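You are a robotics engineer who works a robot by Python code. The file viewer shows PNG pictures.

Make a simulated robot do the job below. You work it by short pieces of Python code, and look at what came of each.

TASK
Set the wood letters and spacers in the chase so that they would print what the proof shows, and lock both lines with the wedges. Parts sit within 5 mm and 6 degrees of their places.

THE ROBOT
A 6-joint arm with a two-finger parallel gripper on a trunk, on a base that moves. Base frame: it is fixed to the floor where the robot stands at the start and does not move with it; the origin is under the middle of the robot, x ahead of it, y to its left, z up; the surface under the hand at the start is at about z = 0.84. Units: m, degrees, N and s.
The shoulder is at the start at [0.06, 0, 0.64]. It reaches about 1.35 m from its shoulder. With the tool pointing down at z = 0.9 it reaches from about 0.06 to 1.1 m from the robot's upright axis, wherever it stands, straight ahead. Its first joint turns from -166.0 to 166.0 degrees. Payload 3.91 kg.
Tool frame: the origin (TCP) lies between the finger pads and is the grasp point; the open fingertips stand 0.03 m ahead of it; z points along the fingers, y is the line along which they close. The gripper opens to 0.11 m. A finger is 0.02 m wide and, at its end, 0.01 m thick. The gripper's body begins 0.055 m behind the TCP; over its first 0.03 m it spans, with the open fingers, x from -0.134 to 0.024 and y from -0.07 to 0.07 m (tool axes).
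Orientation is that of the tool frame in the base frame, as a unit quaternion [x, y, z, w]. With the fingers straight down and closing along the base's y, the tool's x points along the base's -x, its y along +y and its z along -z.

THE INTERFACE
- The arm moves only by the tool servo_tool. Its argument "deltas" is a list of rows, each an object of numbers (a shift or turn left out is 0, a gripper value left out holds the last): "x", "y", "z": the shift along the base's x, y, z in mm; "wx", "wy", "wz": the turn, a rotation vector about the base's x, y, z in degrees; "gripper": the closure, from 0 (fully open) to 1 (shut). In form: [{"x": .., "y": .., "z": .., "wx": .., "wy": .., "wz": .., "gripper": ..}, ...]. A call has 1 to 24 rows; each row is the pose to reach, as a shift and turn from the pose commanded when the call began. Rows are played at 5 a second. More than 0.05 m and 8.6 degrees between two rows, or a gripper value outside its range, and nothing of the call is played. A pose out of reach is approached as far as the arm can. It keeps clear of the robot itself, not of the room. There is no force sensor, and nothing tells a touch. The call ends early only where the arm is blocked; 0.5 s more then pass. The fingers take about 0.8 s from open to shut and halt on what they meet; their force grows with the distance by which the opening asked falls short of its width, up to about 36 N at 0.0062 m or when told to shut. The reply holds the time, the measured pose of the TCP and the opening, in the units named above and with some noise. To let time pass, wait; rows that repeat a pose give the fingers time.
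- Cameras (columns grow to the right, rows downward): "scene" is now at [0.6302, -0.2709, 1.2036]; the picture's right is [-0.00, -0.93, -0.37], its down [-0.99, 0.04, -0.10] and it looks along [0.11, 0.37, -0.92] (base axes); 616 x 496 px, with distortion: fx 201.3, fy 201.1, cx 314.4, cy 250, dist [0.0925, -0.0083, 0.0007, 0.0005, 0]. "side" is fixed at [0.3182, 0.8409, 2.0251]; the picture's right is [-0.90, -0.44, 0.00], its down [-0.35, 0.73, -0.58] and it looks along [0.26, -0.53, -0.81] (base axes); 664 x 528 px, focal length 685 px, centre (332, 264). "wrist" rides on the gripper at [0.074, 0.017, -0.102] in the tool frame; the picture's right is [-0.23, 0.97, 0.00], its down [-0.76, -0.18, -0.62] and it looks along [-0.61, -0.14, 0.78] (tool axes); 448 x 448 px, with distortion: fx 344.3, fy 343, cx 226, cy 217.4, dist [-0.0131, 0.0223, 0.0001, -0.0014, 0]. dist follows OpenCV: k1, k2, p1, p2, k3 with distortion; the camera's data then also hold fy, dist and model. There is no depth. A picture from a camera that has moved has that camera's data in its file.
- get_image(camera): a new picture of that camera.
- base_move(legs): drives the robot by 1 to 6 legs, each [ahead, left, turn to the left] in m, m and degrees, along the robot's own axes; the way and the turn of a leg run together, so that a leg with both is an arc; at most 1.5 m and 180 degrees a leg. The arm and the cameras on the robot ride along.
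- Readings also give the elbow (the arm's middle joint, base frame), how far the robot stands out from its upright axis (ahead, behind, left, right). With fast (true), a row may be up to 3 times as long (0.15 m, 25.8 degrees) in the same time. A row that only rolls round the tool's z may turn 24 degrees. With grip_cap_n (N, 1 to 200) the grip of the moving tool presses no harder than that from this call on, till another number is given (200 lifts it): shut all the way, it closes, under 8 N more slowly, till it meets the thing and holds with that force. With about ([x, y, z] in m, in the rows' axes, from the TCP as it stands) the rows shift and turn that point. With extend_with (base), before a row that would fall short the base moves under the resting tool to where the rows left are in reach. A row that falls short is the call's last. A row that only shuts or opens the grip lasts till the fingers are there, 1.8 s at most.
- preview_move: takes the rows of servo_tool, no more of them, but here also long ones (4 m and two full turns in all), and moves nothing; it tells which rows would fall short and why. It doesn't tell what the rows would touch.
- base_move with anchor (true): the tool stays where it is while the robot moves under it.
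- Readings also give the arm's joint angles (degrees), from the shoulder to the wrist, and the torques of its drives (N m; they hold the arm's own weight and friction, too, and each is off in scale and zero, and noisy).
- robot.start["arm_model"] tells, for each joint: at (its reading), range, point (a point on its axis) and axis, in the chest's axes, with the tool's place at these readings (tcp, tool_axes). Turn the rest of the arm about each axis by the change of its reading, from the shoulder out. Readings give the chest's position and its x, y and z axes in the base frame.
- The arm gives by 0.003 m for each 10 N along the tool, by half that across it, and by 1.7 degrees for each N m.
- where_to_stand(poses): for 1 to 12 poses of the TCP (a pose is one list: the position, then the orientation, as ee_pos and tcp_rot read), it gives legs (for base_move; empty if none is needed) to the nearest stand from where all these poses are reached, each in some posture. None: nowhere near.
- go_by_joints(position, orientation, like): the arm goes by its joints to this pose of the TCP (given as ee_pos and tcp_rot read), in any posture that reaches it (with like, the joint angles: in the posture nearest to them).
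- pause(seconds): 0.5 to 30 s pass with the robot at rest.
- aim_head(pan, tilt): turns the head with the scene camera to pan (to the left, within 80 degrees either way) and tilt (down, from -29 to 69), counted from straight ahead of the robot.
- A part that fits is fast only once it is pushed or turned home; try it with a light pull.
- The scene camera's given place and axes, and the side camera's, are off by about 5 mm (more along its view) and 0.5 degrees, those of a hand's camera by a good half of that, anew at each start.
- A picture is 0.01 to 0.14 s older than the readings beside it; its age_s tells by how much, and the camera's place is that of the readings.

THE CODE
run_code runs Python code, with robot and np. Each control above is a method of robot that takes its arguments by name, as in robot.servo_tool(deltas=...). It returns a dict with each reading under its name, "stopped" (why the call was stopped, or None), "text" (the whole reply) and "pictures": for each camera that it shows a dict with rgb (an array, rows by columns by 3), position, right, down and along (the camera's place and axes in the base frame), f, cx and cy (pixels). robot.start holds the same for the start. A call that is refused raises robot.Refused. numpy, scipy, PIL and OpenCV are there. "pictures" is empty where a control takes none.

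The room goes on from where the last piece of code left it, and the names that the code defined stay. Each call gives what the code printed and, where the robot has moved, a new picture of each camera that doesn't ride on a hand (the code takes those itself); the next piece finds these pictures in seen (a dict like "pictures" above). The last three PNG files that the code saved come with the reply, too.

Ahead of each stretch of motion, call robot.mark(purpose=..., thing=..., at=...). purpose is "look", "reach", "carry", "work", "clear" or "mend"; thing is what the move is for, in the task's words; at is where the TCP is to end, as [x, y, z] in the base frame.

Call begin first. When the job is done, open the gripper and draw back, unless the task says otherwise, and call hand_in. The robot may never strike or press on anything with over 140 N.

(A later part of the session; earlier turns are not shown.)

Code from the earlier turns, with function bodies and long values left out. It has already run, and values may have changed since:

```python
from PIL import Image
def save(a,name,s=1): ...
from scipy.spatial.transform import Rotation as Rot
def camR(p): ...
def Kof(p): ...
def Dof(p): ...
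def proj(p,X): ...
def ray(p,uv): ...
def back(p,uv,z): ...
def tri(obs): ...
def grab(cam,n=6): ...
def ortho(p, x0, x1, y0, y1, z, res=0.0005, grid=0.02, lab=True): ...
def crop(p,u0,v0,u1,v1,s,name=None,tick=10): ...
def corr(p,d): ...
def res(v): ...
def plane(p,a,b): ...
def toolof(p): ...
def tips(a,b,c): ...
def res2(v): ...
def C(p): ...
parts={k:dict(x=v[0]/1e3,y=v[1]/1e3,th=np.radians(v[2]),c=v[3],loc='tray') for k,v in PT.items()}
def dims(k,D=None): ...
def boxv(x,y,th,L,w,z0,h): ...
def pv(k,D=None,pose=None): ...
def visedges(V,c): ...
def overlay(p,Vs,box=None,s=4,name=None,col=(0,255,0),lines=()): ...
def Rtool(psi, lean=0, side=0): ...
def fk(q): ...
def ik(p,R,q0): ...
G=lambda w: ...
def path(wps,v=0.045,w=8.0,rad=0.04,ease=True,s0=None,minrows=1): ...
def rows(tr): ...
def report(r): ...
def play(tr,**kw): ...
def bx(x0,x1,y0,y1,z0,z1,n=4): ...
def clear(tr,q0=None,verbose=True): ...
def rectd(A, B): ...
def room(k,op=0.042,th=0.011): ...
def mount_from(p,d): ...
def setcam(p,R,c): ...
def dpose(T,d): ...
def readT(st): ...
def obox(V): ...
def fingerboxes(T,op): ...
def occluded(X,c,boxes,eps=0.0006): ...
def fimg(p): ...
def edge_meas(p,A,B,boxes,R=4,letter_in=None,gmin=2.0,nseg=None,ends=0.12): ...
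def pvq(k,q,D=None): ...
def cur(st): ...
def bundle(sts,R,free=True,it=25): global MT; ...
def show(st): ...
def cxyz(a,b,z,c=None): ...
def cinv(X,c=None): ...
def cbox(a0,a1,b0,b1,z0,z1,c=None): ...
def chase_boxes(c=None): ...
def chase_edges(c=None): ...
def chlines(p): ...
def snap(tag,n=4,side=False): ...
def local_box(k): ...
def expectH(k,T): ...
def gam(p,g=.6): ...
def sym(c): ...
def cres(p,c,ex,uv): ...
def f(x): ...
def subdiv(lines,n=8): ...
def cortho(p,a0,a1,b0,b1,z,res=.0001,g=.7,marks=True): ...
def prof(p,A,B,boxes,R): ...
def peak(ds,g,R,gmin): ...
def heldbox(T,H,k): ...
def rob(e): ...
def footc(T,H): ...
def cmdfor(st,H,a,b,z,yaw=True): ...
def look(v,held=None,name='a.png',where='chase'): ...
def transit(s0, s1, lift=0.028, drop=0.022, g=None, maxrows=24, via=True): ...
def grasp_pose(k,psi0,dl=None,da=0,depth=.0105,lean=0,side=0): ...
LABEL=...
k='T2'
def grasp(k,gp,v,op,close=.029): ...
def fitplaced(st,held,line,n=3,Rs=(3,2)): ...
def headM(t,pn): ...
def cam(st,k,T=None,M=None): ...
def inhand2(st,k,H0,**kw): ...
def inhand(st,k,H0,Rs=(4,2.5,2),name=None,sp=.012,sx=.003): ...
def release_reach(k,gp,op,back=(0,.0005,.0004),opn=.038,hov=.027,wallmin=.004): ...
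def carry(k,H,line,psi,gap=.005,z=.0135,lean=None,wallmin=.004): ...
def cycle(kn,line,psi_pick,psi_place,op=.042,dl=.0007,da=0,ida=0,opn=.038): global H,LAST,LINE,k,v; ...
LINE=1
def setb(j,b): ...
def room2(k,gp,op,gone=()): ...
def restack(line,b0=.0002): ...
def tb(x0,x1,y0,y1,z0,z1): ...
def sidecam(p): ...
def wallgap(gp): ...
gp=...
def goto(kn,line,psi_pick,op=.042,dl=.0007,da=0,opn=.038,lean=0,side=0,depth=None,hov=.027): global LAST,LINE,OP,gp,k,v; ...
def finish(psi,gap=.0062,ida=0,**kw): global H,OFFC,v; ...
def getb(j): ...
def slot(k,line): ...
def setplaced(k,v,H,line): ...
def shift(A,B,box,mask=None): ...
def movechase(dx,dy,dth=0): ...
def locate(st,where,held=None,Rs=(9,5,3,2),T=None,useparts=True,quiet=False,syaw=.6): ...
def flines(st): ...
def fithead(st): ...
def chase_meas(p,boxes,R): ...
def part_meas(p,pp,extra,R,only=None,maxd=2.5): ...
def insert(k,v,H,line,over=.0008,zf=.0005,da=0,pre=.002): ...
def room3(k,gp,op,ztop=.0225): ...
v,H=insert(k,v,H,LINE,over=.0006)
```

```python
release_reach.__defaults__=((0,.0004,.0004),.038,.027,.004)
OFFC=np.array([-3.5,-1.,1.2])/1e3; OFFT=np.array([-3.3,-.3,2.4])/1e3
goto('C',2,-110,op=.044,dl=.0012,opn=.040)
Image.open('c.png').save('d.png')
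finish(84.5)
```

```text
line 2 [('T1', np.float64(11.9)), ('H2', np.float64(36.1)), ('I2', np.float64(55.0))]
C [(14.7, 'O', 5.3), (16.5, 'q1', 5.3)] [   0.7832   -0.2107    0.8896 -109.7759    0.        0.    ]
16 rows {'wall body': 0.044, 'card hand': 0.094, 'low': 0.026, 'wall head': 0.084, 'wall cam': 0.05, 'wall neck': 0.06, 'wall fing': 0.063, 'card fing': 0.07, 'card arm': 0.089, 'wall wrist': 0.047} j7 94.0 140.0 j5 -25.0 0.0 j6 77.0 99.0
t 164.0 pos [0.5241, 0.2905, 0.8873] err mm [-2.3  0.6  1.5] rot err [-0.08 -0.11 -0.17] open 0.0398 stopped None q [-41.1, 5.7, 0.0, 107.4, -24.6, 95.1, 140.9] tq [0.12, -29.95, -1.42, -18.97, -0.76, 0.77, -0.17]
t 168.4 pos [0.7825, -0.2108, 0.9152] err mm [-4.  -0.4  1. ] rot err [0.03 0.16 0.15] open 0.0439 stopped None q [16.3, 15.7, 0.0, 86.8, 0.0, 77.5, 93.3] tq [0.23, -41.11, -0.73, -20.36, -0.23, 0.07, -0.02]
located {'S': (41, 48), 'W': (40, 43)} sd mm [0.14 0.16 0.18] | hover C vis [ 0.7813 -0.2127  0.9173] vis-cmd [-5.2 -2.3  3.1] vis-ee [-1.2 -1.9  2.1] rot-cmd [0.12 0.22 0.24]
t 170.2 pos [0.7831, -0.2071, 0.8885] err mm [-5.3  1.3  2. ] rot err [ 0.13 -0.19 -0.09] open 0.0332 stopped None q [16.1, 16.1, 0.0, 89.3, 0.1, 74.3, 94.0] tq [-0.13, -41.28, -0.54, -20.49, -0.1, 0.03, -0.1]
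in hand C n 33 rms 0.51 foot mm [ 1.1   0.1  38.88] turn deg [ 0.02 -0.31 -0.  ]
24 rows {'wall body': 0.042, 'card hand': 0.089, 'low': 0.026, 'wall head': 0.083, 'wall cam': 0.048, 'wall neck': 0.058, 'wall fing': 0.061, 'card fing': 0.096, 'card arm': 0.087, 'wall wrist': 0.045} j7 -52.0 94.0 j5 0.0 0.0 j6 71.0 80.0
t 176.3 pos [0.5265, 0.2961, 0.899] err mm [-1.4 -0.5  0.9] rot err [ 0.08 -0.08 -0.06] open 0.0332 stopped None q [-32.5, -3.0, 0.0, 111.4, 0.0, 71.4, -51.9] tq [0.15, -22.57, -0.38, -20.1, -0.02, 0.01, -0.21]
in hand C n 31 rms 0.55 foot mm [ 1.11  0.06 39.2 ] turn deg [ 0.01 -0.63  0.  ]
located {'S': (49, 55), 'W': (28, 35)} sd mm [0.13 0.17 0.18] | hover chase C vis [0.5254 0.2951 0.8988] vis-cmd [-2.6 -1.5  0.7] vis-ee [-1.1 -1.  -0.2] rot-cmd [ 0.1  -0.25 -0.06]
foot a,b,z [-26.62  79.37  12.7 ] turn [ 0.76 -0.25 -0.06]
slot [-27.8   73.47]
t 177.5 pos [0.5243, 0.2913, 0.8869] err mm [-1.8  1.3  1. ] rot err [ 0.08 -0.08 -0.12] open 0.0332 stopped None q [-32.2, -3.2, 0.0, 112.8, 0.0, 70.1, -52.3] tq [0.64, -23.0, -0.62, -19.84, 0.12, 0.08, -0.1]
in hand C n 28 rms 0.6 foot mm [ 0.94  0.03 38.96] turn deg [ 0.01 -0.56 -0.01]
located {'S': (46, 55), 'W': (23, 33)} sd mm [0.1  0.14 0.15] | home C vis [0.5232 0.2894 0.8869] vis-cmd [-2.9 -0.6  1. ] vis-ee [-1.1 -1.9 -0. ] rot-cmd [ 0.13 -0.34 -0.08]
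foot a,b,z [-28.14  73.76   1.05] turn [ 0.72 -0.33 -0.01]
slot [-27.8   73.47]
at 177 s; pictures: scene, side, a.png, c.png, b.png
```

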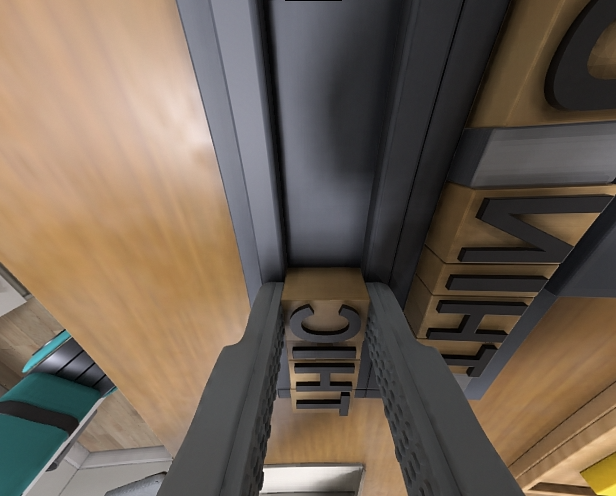

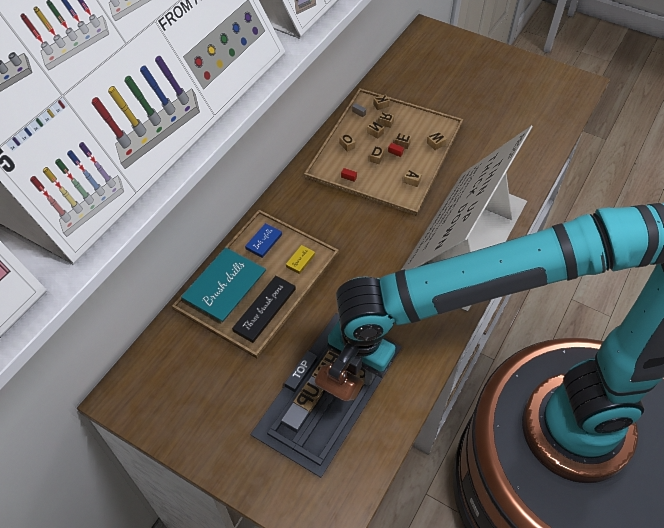

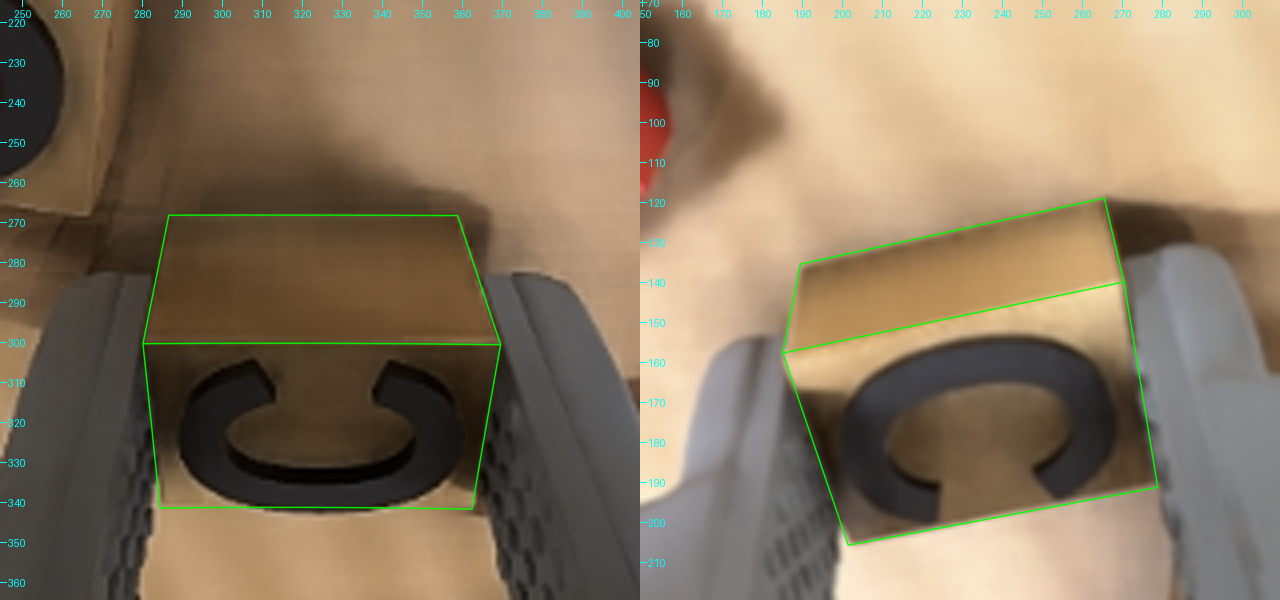

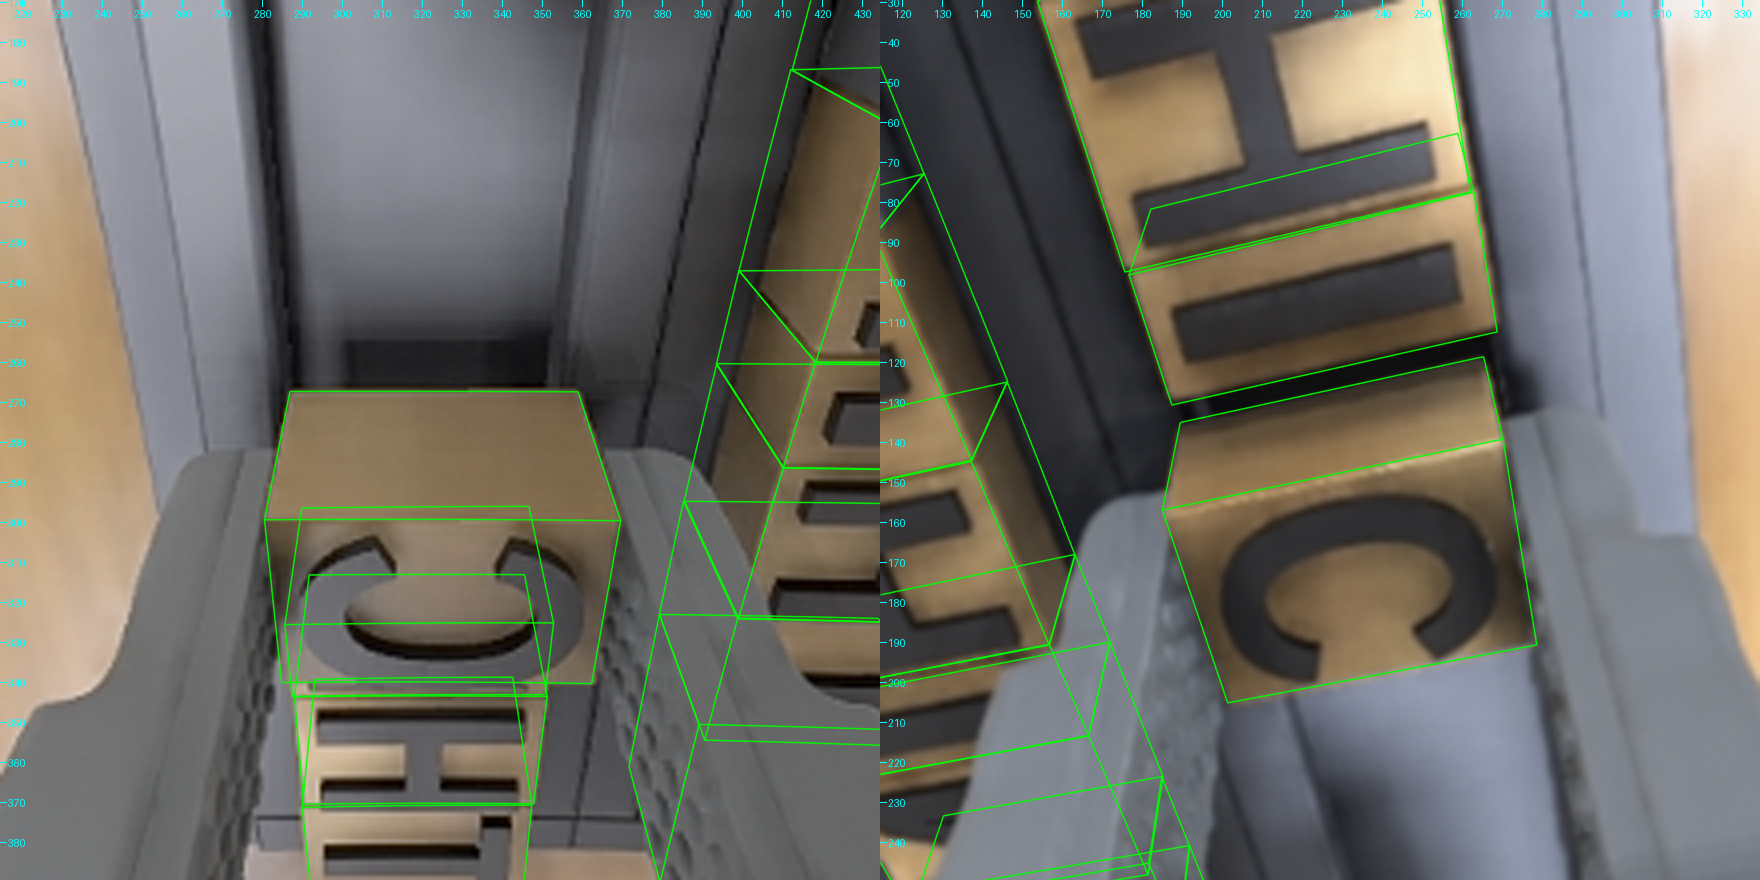

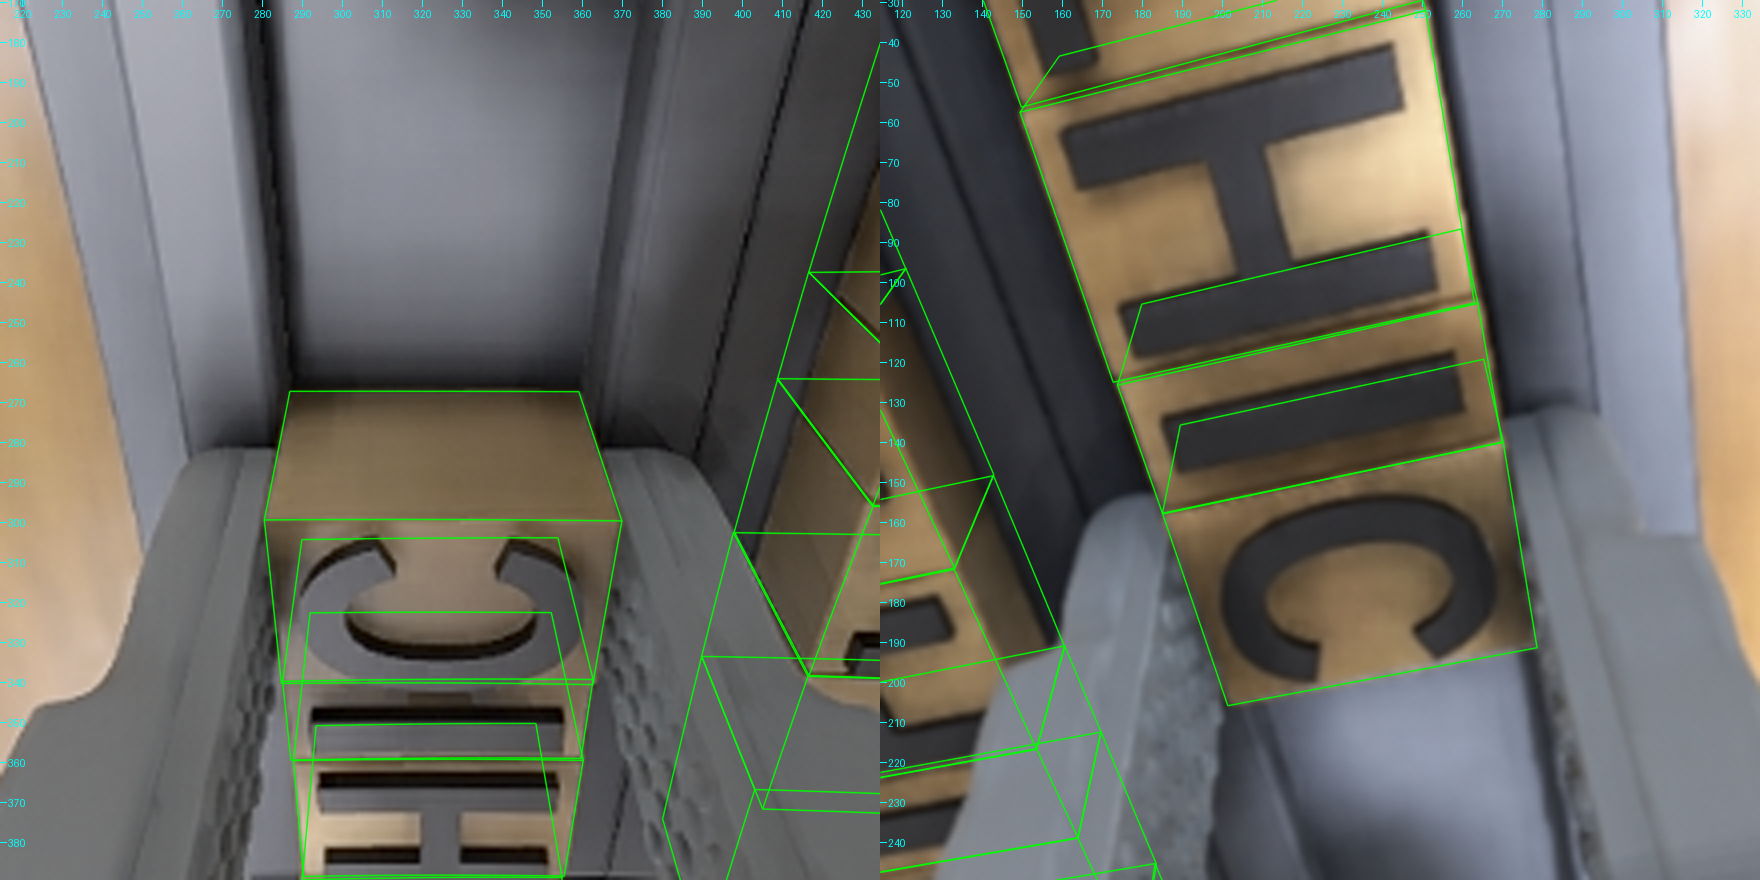

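```python
OFFC=np.array([-3.,-2.,1.])/1e3; OFFT=np.array([-3.5,0,2.6])/1e3
goto('K',2,-40,op=.044,dl=.0032,opn=.040,lean=-22)
finish(84.5,gap=.0068)
```

```text
line 2 [('T1', np.float64(11.9)), ('H2', np.float64(36.1)), ('I2', np.float64(55.0)), ('C', np.float64(73.8))]
K [(19.0, 'n2', 5.3), (55.6, 'R', 5.3)] [  0.7783  -0.4198   0.8907 -40.2466 -22.       0.    ]
20 rows {'wall body': 0.056, 'card hand': 0.065, 'low': 0.035, 'wall head': 0.011, 'wall cam': 0.142, 'wall neck': 0.078, 'wall fing': 0.06, 'card fing': 0.083, 'card arm': 0.079, 'wall wrist': 0.096} j7 -53.0 13.0 j5 -5.0 6.0 j6 54.0 76.0
t 178.2 pos [0.5232, 0.2904, 0.8888] err mm [-2.9 -0.   2.5] rot err [ 0.    0.   -0.12] open 0.0399 stopped None q [-32.2, -3.2, 0.0, 112.8, 0.0, 70.2, -52.3] tq [-0.39, -21.35, -0.45, -20.54, 0.17, -0.1, -0.15]
t 183.4 pos [0.7784, -0.4193, 0.9149] err mm [-3.4  0.5 -0.2] rot err [0.13 0.24 0.23] open 0.0438 stopped None q [29.4, 16.2, 0.0, 87.7, -4.8, 54.4, 12.7] tq [0.37, -42.77, -0.16, -20.41, -0.06, -0.54, -0.16]
located {'S': (44, 48), 'W': (22, 28)} sd mm [0.19 0.14 0.19] | hover K vis [ 0.7775 -0.4198  0.9155] vis-cmd [-4.3 -0.1  0.4] vis-ee [-0.9 -0.5  0.6] rot-cmd [0.08 0.11 0.28]
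t 185.2 pos [0.7811, -0.4202, 0.891] err mm [-1.5 -0.5  0.6] rot err [-0.01  0.01  0.11] open 0.0329 stopped None q [29.2, 16.8, 0.0, 89.5, -5.3, 51.9, 13.8] tq [1.28, -42.36, -1.39, -19.84, -0.27, -0.55, -0.11]
in hand K n 31 rms 0.51 foot mm [ 9.12  0.2  42.53] turn deg [ 0.02 22.23 -0.  ]
20 rows {'wall body': 0.055, 'card hand': 0.038, 'low': 0.026, 'wall head': 0.011, 'wall cam': 0.141, 'wall neck': 0.077, 'wall fing': 0.059, 'card fing': 0.096, 'card arm': 0.058, 'wall wrist': 0.095} j7 -67.0 14.0 j5 -5.0 21.0 j6 54.0 64.0
t 190.3 pos [0.5279, 0.3129, 0.9015] err mm [-1.1 -0.4 -0.7] rot err [-0.05  0.   -0.08] open 0.0329 stopped None q [-27.3, -6.1, 0.0, 115.7, 21.2, 59.7, -66.2] tq [0.16, -19.04, -0.07, -20.98, 0.34, -0.18, -0.18]
in hand K n 29 rms 0.55 foot mm [ 9.39 -0.03 42.59] turn deg [-0.   21.61  0.  ]
located {'S': (69, 82), 'W': (38, 53)} sd mm [0.11 0.16 0.16] | hover chase K vis [0.5262 0.3106 0.9017] vis-cmd [-2.8 -2.7 -0.5] vis-ee [-1.7 -2.3  0.2] rot-cmd [ 0.04 -0.28 -0.17]
foot a,b,z [-27.08 103.22  11.85] turn [ 0.46 -0.27 -0.17]
slot [-27.8   97.32]
t 191.4 pos [0.5251, 0.3064, 0.8914] err mm [-2.6 -0.3  0.5] rot err [-0.13 -0.07 -0.27] open 0.0329 stopped None q [-26.8, -6.2, 0.0, 116.9, 21.5, 58.8, -67.3] tq [1.23, -18.88, 0.12, -19.41, 0.35, -0.25, -0.05]
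in hand K n 21 rms 0.26 foot mm [ 9.23  0.   42.64] turn deg [ 0.   21.24 -0.  ]
located {'S': (57, 77), 'W': (33, 45)} sd mm [0.1  0.16 0.15] | home K vis [0.5252 0.3044 0.8913] vis-cmd [-2.5 -2.4  0.4] vis-ee [ 0.1 -2.  -0.1] rot-cmd [ 0.04 -0.31 -0.35]
foot a,b,z [-27.51  97.09   1.43] turn [ 0.83 -0.31 -0.17]
slot [-27.8   97.32]
at 191 s; pictures: scene, side, a.png, c.png, b.png
```

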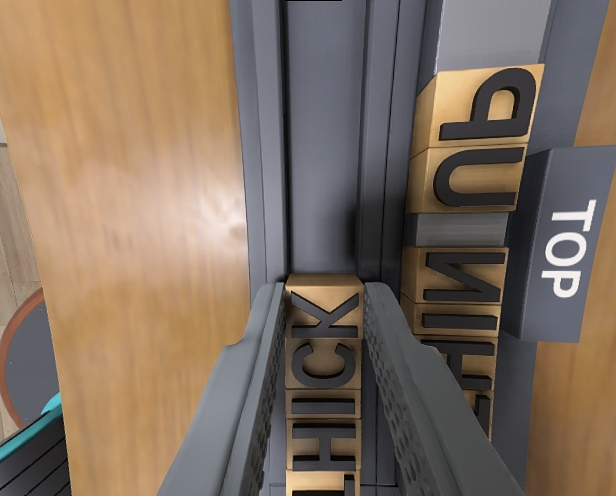

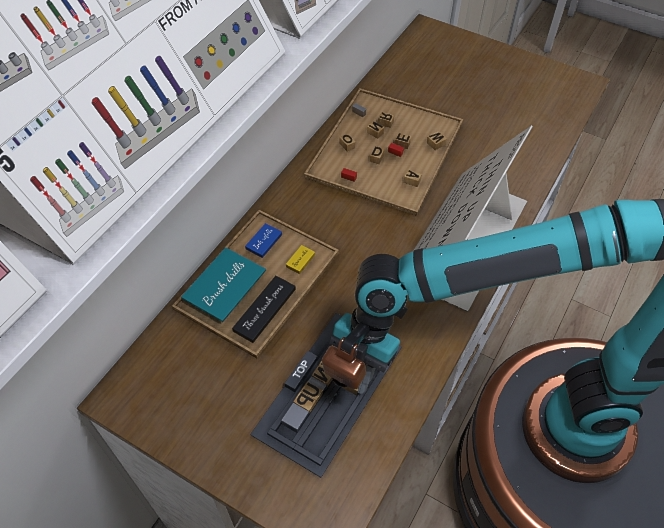

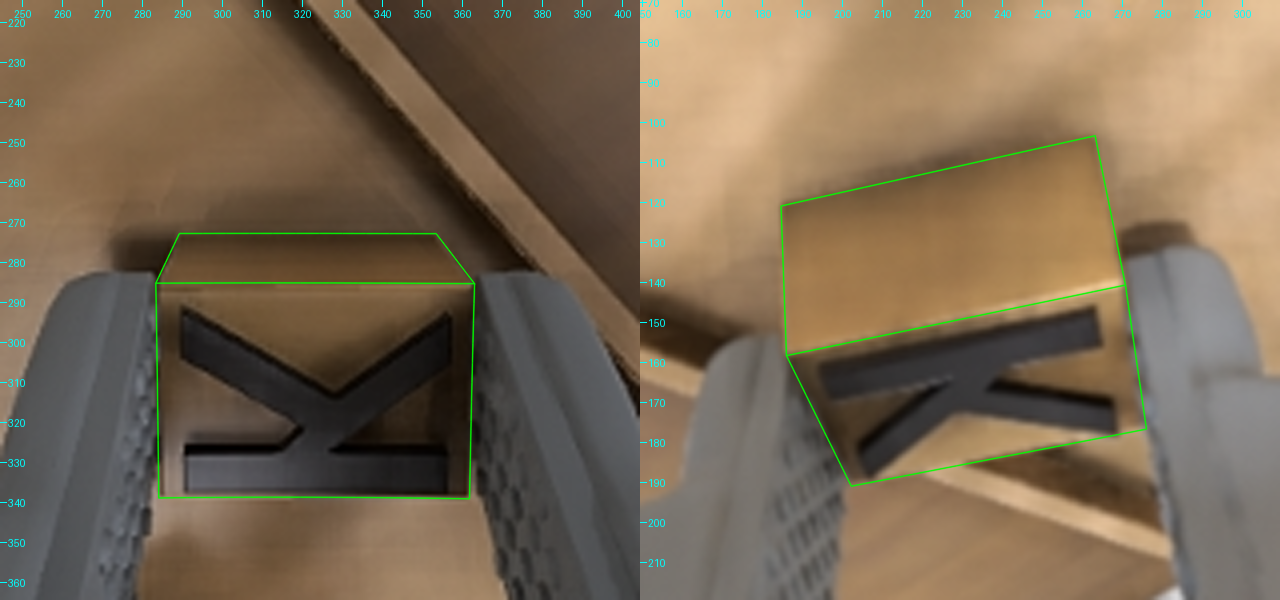

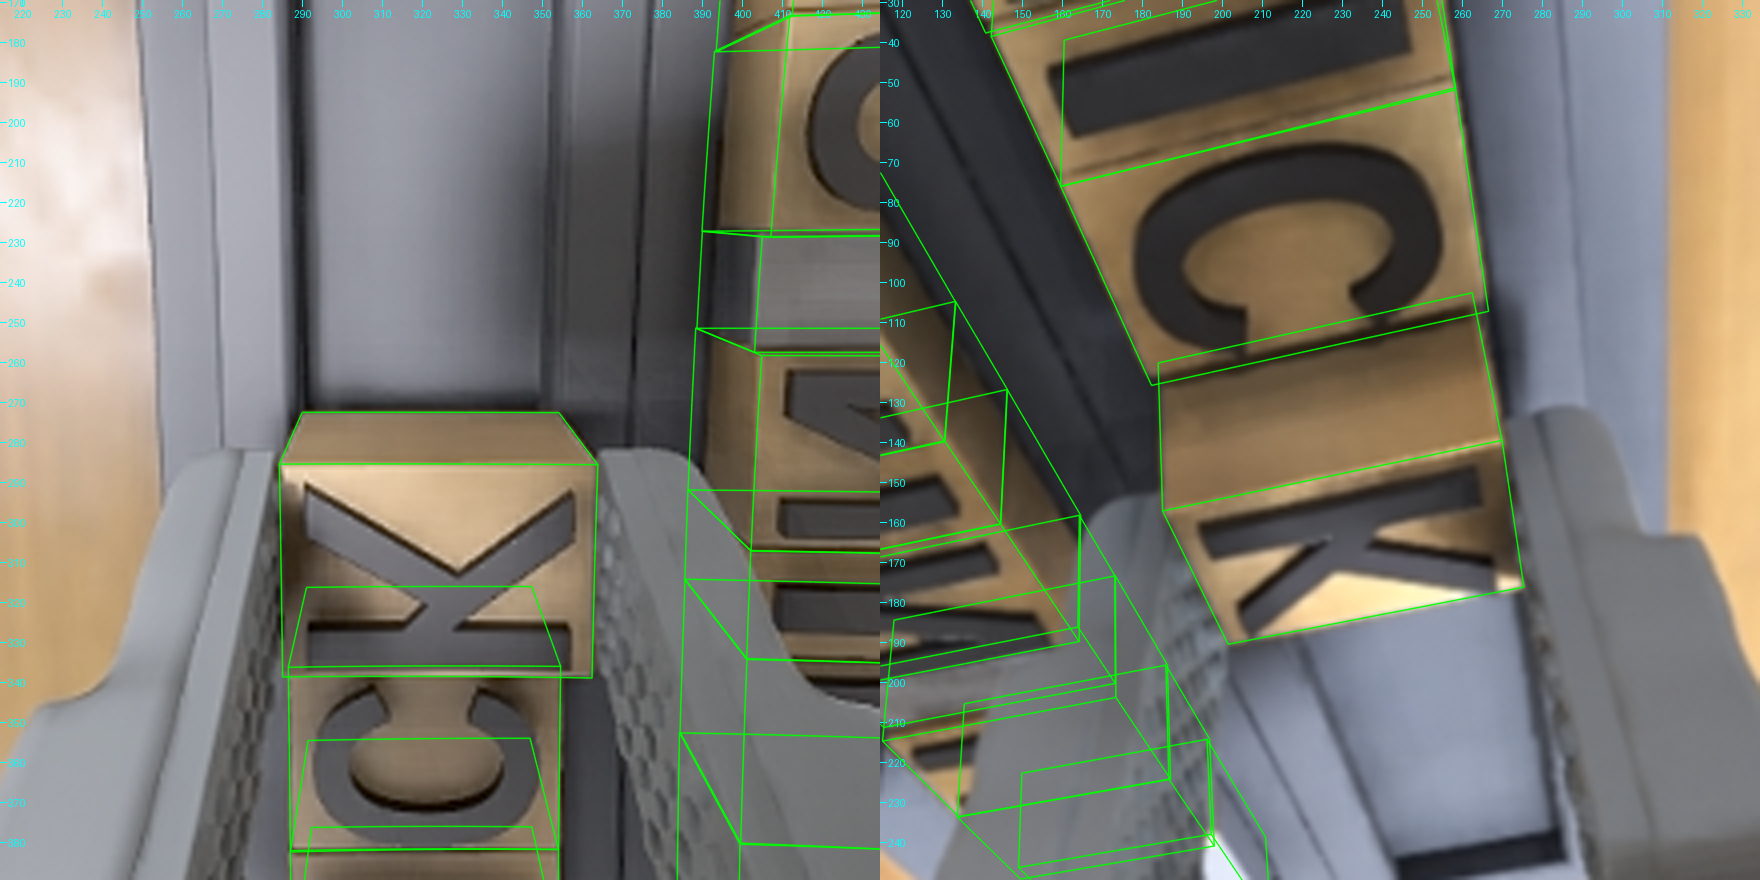

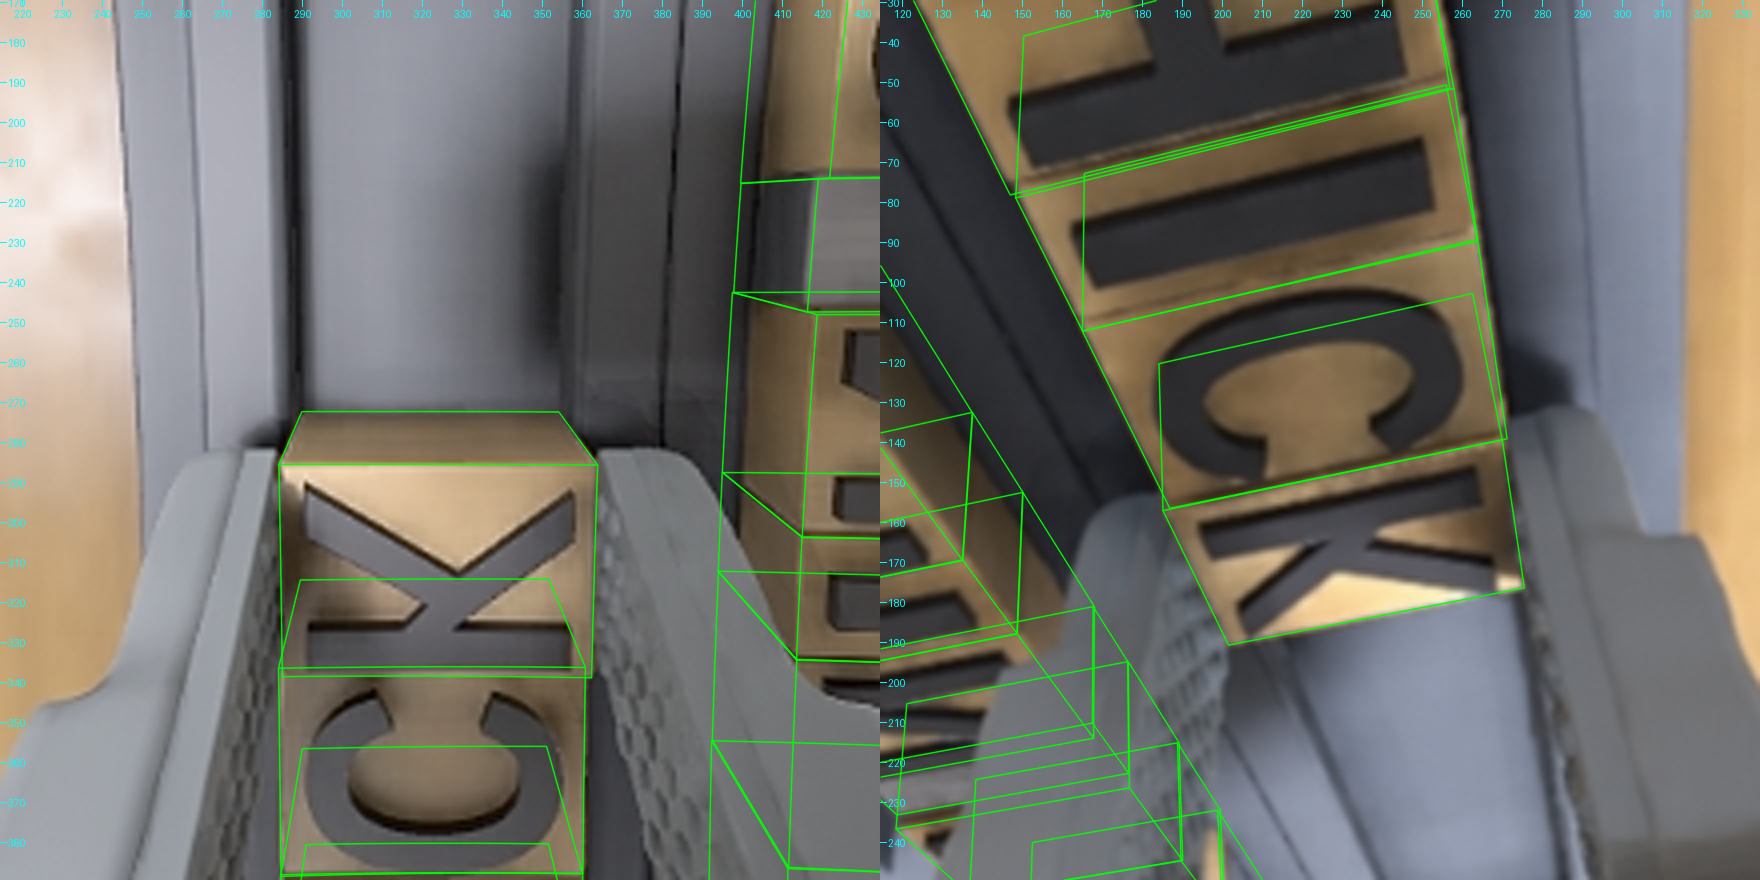

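```python
g_=grasp_pose('n2',76,dl=.004,da=-.011); print(room3('n2',g_,.062),room2('n2',g_,.062),wallgap(g_))
release_reach.__defaults__=((0,.0004,.0004),.038,.027,.001)
OFFT=np.array([-3.,0,1.8])/1e3
goto('n2',2,76,op=.062,dl=.004,da=-.011,opn=.040,hov=.024)
print(v['r']['stands out'],(v['T'][1]-gp[:3])*1e3)
```

```text
([(5.3, 'R'), (75.1, 'R')], 'lowest', np.float64(10.5)) [(5.6, 'R', 25.3), (74.7, 'R', 3.3)] ({'body': 5, 'head': 13, 'cam': 75, 'neck': 23, 'fing': 23, 'wrist': 3}, array([  26.,   25.,    0.,   76.,    0.,   79., -103.]))
line 2 [('T1', np.float64(11.9)), ('H2', np.float64(36.0)), ('I2', np.float64(54.7)), ('C', np.float64(73.4)), ('K', np.float64(97.1))]
n2 [(5.6, 'R', 25.3), (74.7, 'R', 3.3)] [ 0.8134 -0.369   0.8896 76.414   0.      0.    ]
19 rows {'wall body': 0.002, 'card hand': 0.071, 'low': 0.036, 'wall head': 0.01, 'wall cam': 0.072, 'wall neck': 0.02, 'wall fing': 0.02, 'card fing': 0.071, 'card arm': 0.058, 'wall wrist': 0.003} j7 -102.0 -67.0 j5 0.0 21.0 j6 61.0 84.0
t 192.1 pos [0.5245, 0.3082, 0.8913] err mm [-3.2  1.1  0. ] rot err [-0.13  0.03  0.08] open 0.0399 stopped None q [-26.8, -6.1, 0.0, 116.8, 21.6, 59.0, -67.7] tq [0.11, -19.2, 0.09, -20.4, 0.4, -0.23, -0.2]
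t 197.3 pos [0.8122, -0.3678, 0.9116] err mm [-4.2  1.2 -0.2] rot err [-0.02 -0.16 -0.22] open 0.0619 stopped None q [26.2, 24.2, 0.0, 74.9, 0.1, 80.6, -102.5] tq [0.87, -50.74, -0.12, -20.64, 0.18, 0.03, -0.05]
located {'S': (27, 36), 'W': (21, 28)} sd mm [0.21 0.19 0.3 ] | hover n2 vis [ 0.8114 -0.3701  0.9114] vis-cmd [-5.  -1.1 -0.4] vis-ee [-0.8 -2.3 -0.2] rot-cmd [-0.04 -0.34 -0.23]
[0.872, 0.305, 0.305, 0.464] [-2.0218 -1.119  21.81  ]
at 197 s; pictures: scene, side, c.png
```

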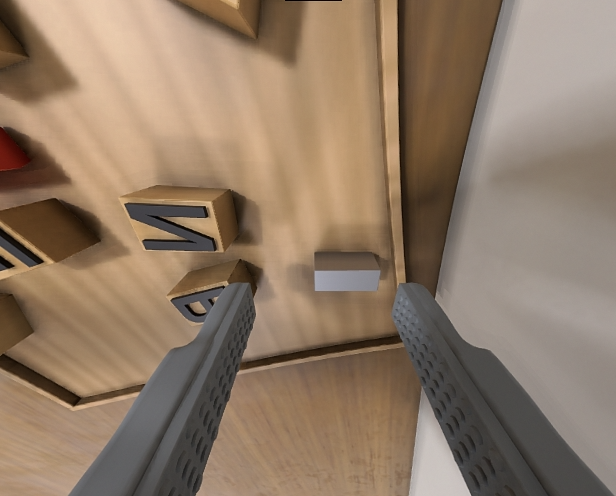

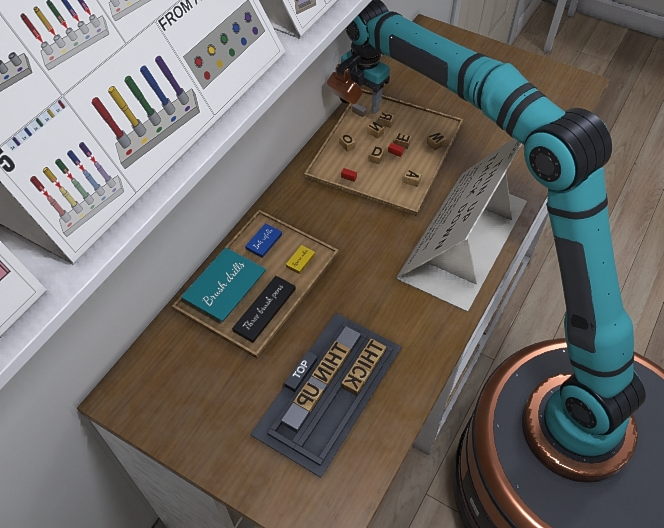

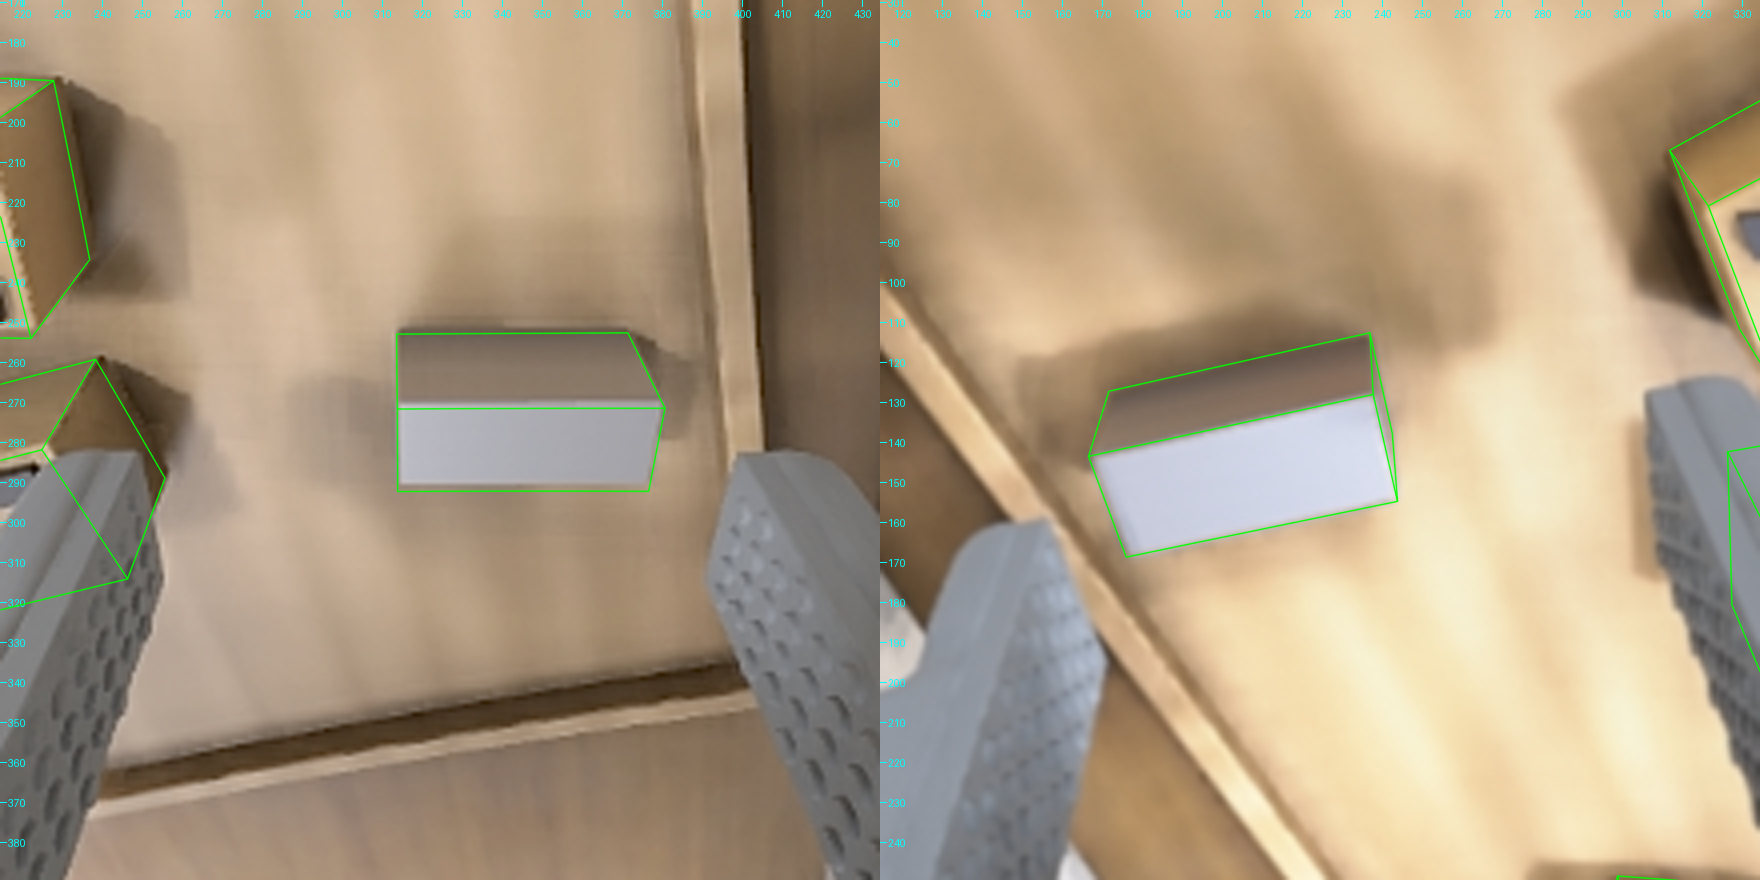

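```python
import inspect
look(v,None,'a.png',where='tray')
print({kk:np.round([p['x'],p['y'],np.degrees(p['th'])],4).tolist() for kk,p in parts.items() if p['loc']=='tray'})
```

```text
{'O': [0.8011, -0.2593, -32.2899], 'N2': [0.7581, -0.3276, -15.172], 'R': [0.749, -0.3711, 182.7367], 'D': [0.7207, -0.2518, 93.2548], 'E': [0.6846, -0.3212, 184.666], 'A': [0.6187, -0.2197, 181.3967], 'W': [0.6125, -0.3579, 61.6215], 'n2': [0.8232, -0.3755, -13.586], 'q1': [0.7533, -0.166, 1.3117], 'q2': [0.6881, -0.2868, -4.3705]}
at 197 s; pictures: a.png
```

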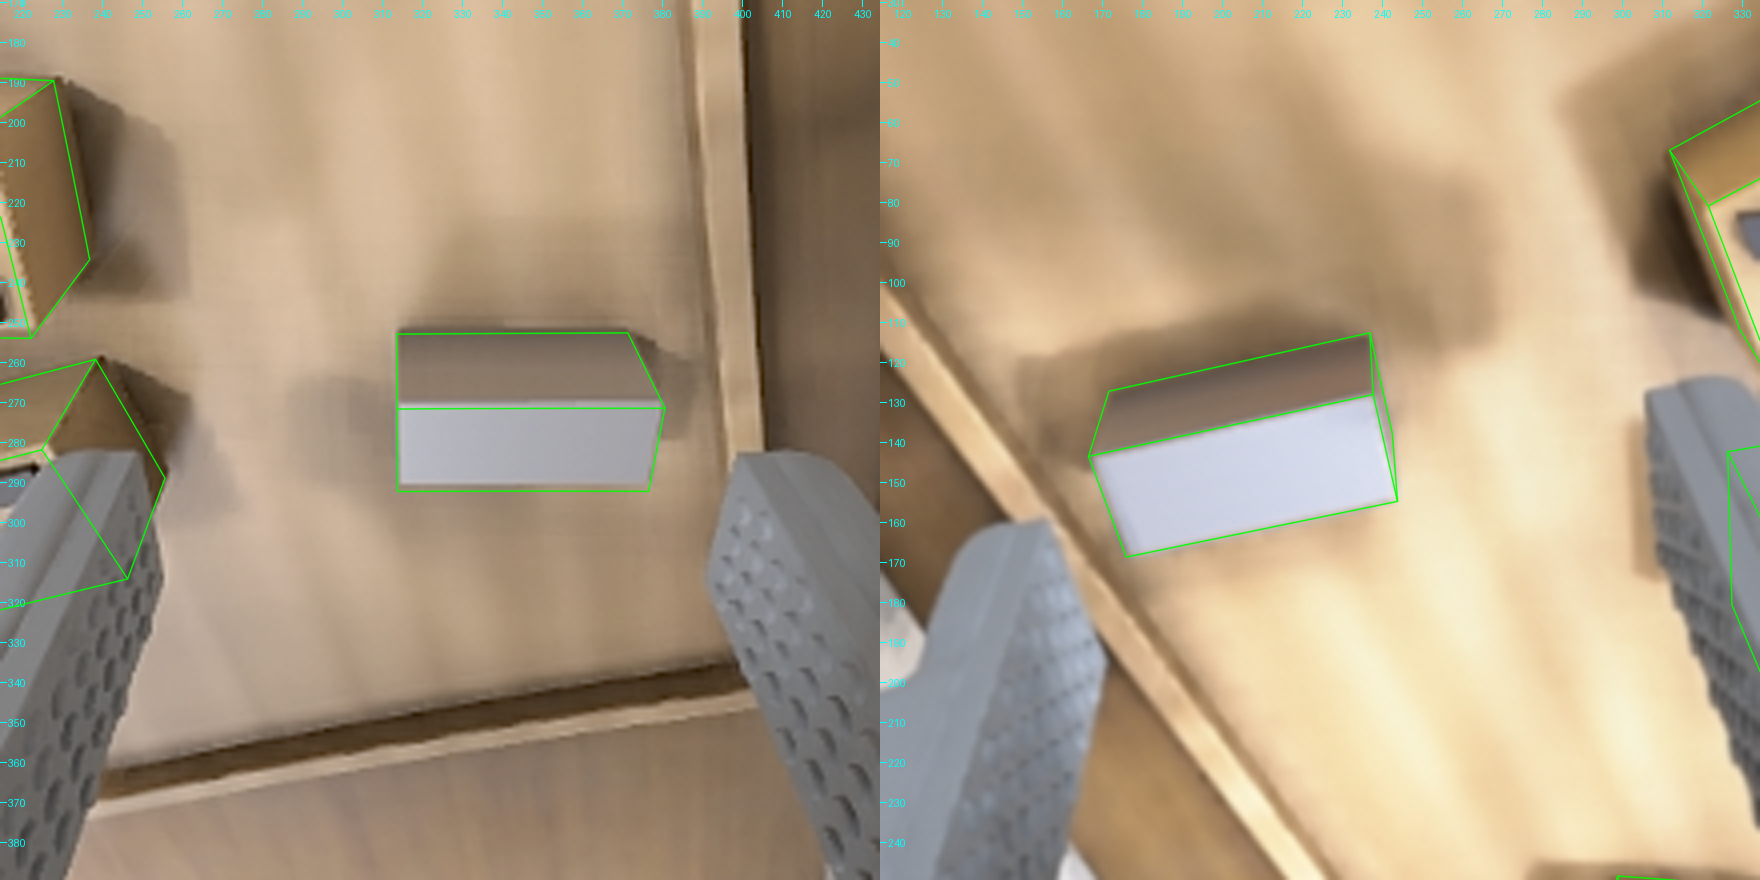

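```python
c=gp.copy(); c[:3]-=v['T'][1]-v['cmd'][:3]
c[3]-=np.degrees(Rot.from_matrix(v['T'][0]@Rtool(*v['cmd'][3:6]).T).as_rotvec())[2]
print(c)
a=np.r_[c,G(OP)]; a1=a.copy(); a1[2]+=.016
tr=path([a1,a],v=.014,rad=.005)
cl=[np.r_[c,G(w_)] for w_ in(.062,.052,.043,.036,.029)]
robot.mark(purpose='reach',thing=LABEL[k],at=gp[:3].tolist())
r=play(np.r_[tr,cl])
print(r.get('stands out'))
parts[k]['loc']='hand'
v=snap('grip '+k)
H0=expectH(k,(Rtool(*gp[3:6]),gp[:3])); H0[1][1]=0
H=inhand(v,k,H0,name='a.png')
```

```text
[ 0.8185 -0.3679  0.89   76.6408  0.      0.    ]
t 199.4 pos [0.8153, -0.3674, 0.8912] err mm [-3.2  0.5  1.2] rot err [ 0.27  0.21 -0.04] open 0.0332 stopped None q [26.0, 24.6, 0.0, 76.3, 0.2, 79.0, -102.8] tq [0.79, -49.45, -1.02, -20.86, 0.04, 0.04, -0.2]
[0.876, 0.305, 0.305, 0.462]
in hand n2 n 35 rms 0.52 foot mm [ 6.12  0.18 43.48] turn deg [ 0.02  0.11 -0.  ]
at 199 s; pictures: scene, side, a.png
```

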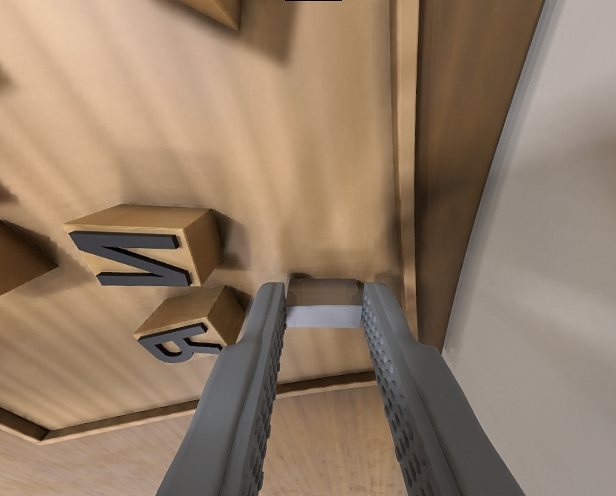

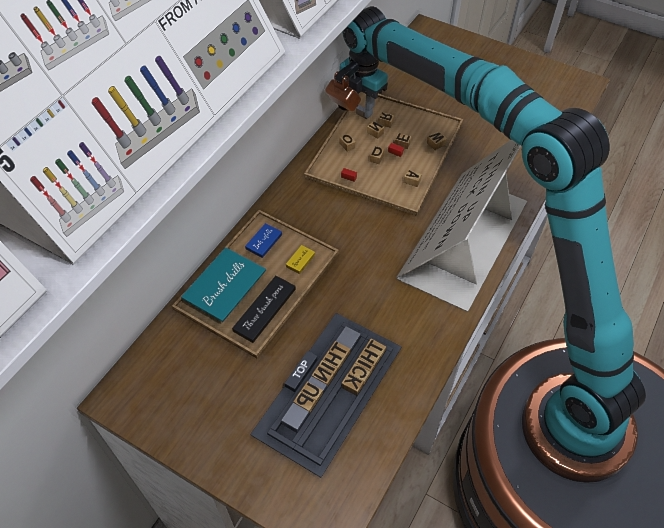

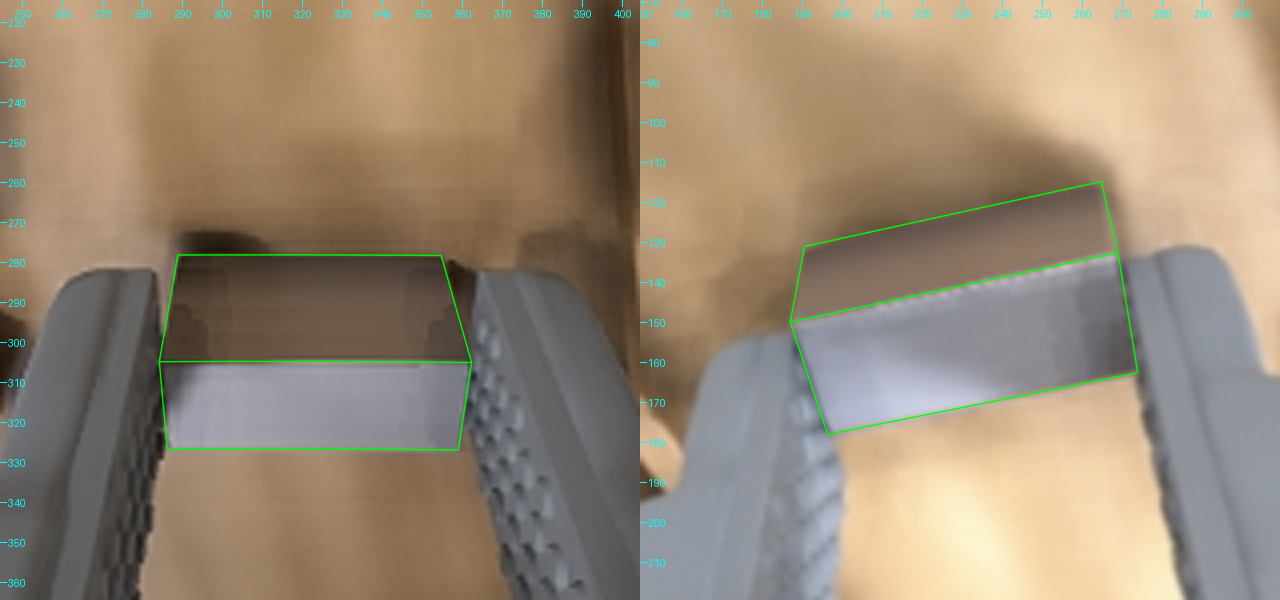

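```python
v,H=carry(k,H,2,84.5,gap=.0062,wallmin=-.001)
o=v['T'][1]-v['cmd'][:3]; print(o); OFFC=np.array([o[0],(o[1]+OFFC[1])/2,1e-3])
```

```text
20 rows {'wall body': 0.0, 'card hand': 0.095, 'low': 0.031, 'wall head': 0.009, 'wall cam': 0.069, 'wall neck': 0.018, 'wall fing': 0.018, 'card fing': 0.076, 'card arm': 0.057, 'wall wrist': 0.001} j7 -103.0 -48.0 j5 0.0 0.0 j6 72.0 84.0
t 204.5 pos [0.5324, 0.3447, 0.9052] err mm [ 0.5 -0.7  2.3] rot err [0.09 0.24 0.03] open 0.0327 stopped None q [-36.1, -0.1, 0.0, 107.7, 0.2, 72.4, -48.5] tq [0.01, -25.68, -0.24, -21.06, 0.0, 0.01, 0.1]
in hand n2 n 27 rms 0.48 foot mm [ 6.12  0.16 43.12] turn deg [ 0.01 -0.03  0.  ]
located {'S': (55, 68), 'W': (39, 49)} sd mm [0.13 0.16 0.17] | hover chase n2 vis [0.5313 0.3412 0.9036] vis-cmd [-0.5 -4.2  0.7] vis-ee [-1.1 -3.5 -1.6] rot-cmd [ 0.25  0.08 -0.03]
foot a,b,z [-25.4  120.99  13.52] turn [ 0.27  0.09 -0.03]
slot [-27.8  116.18]
[-0.0005 -0.0042  0.0007]
at 205 s; pictures: scene, side, c.png
```

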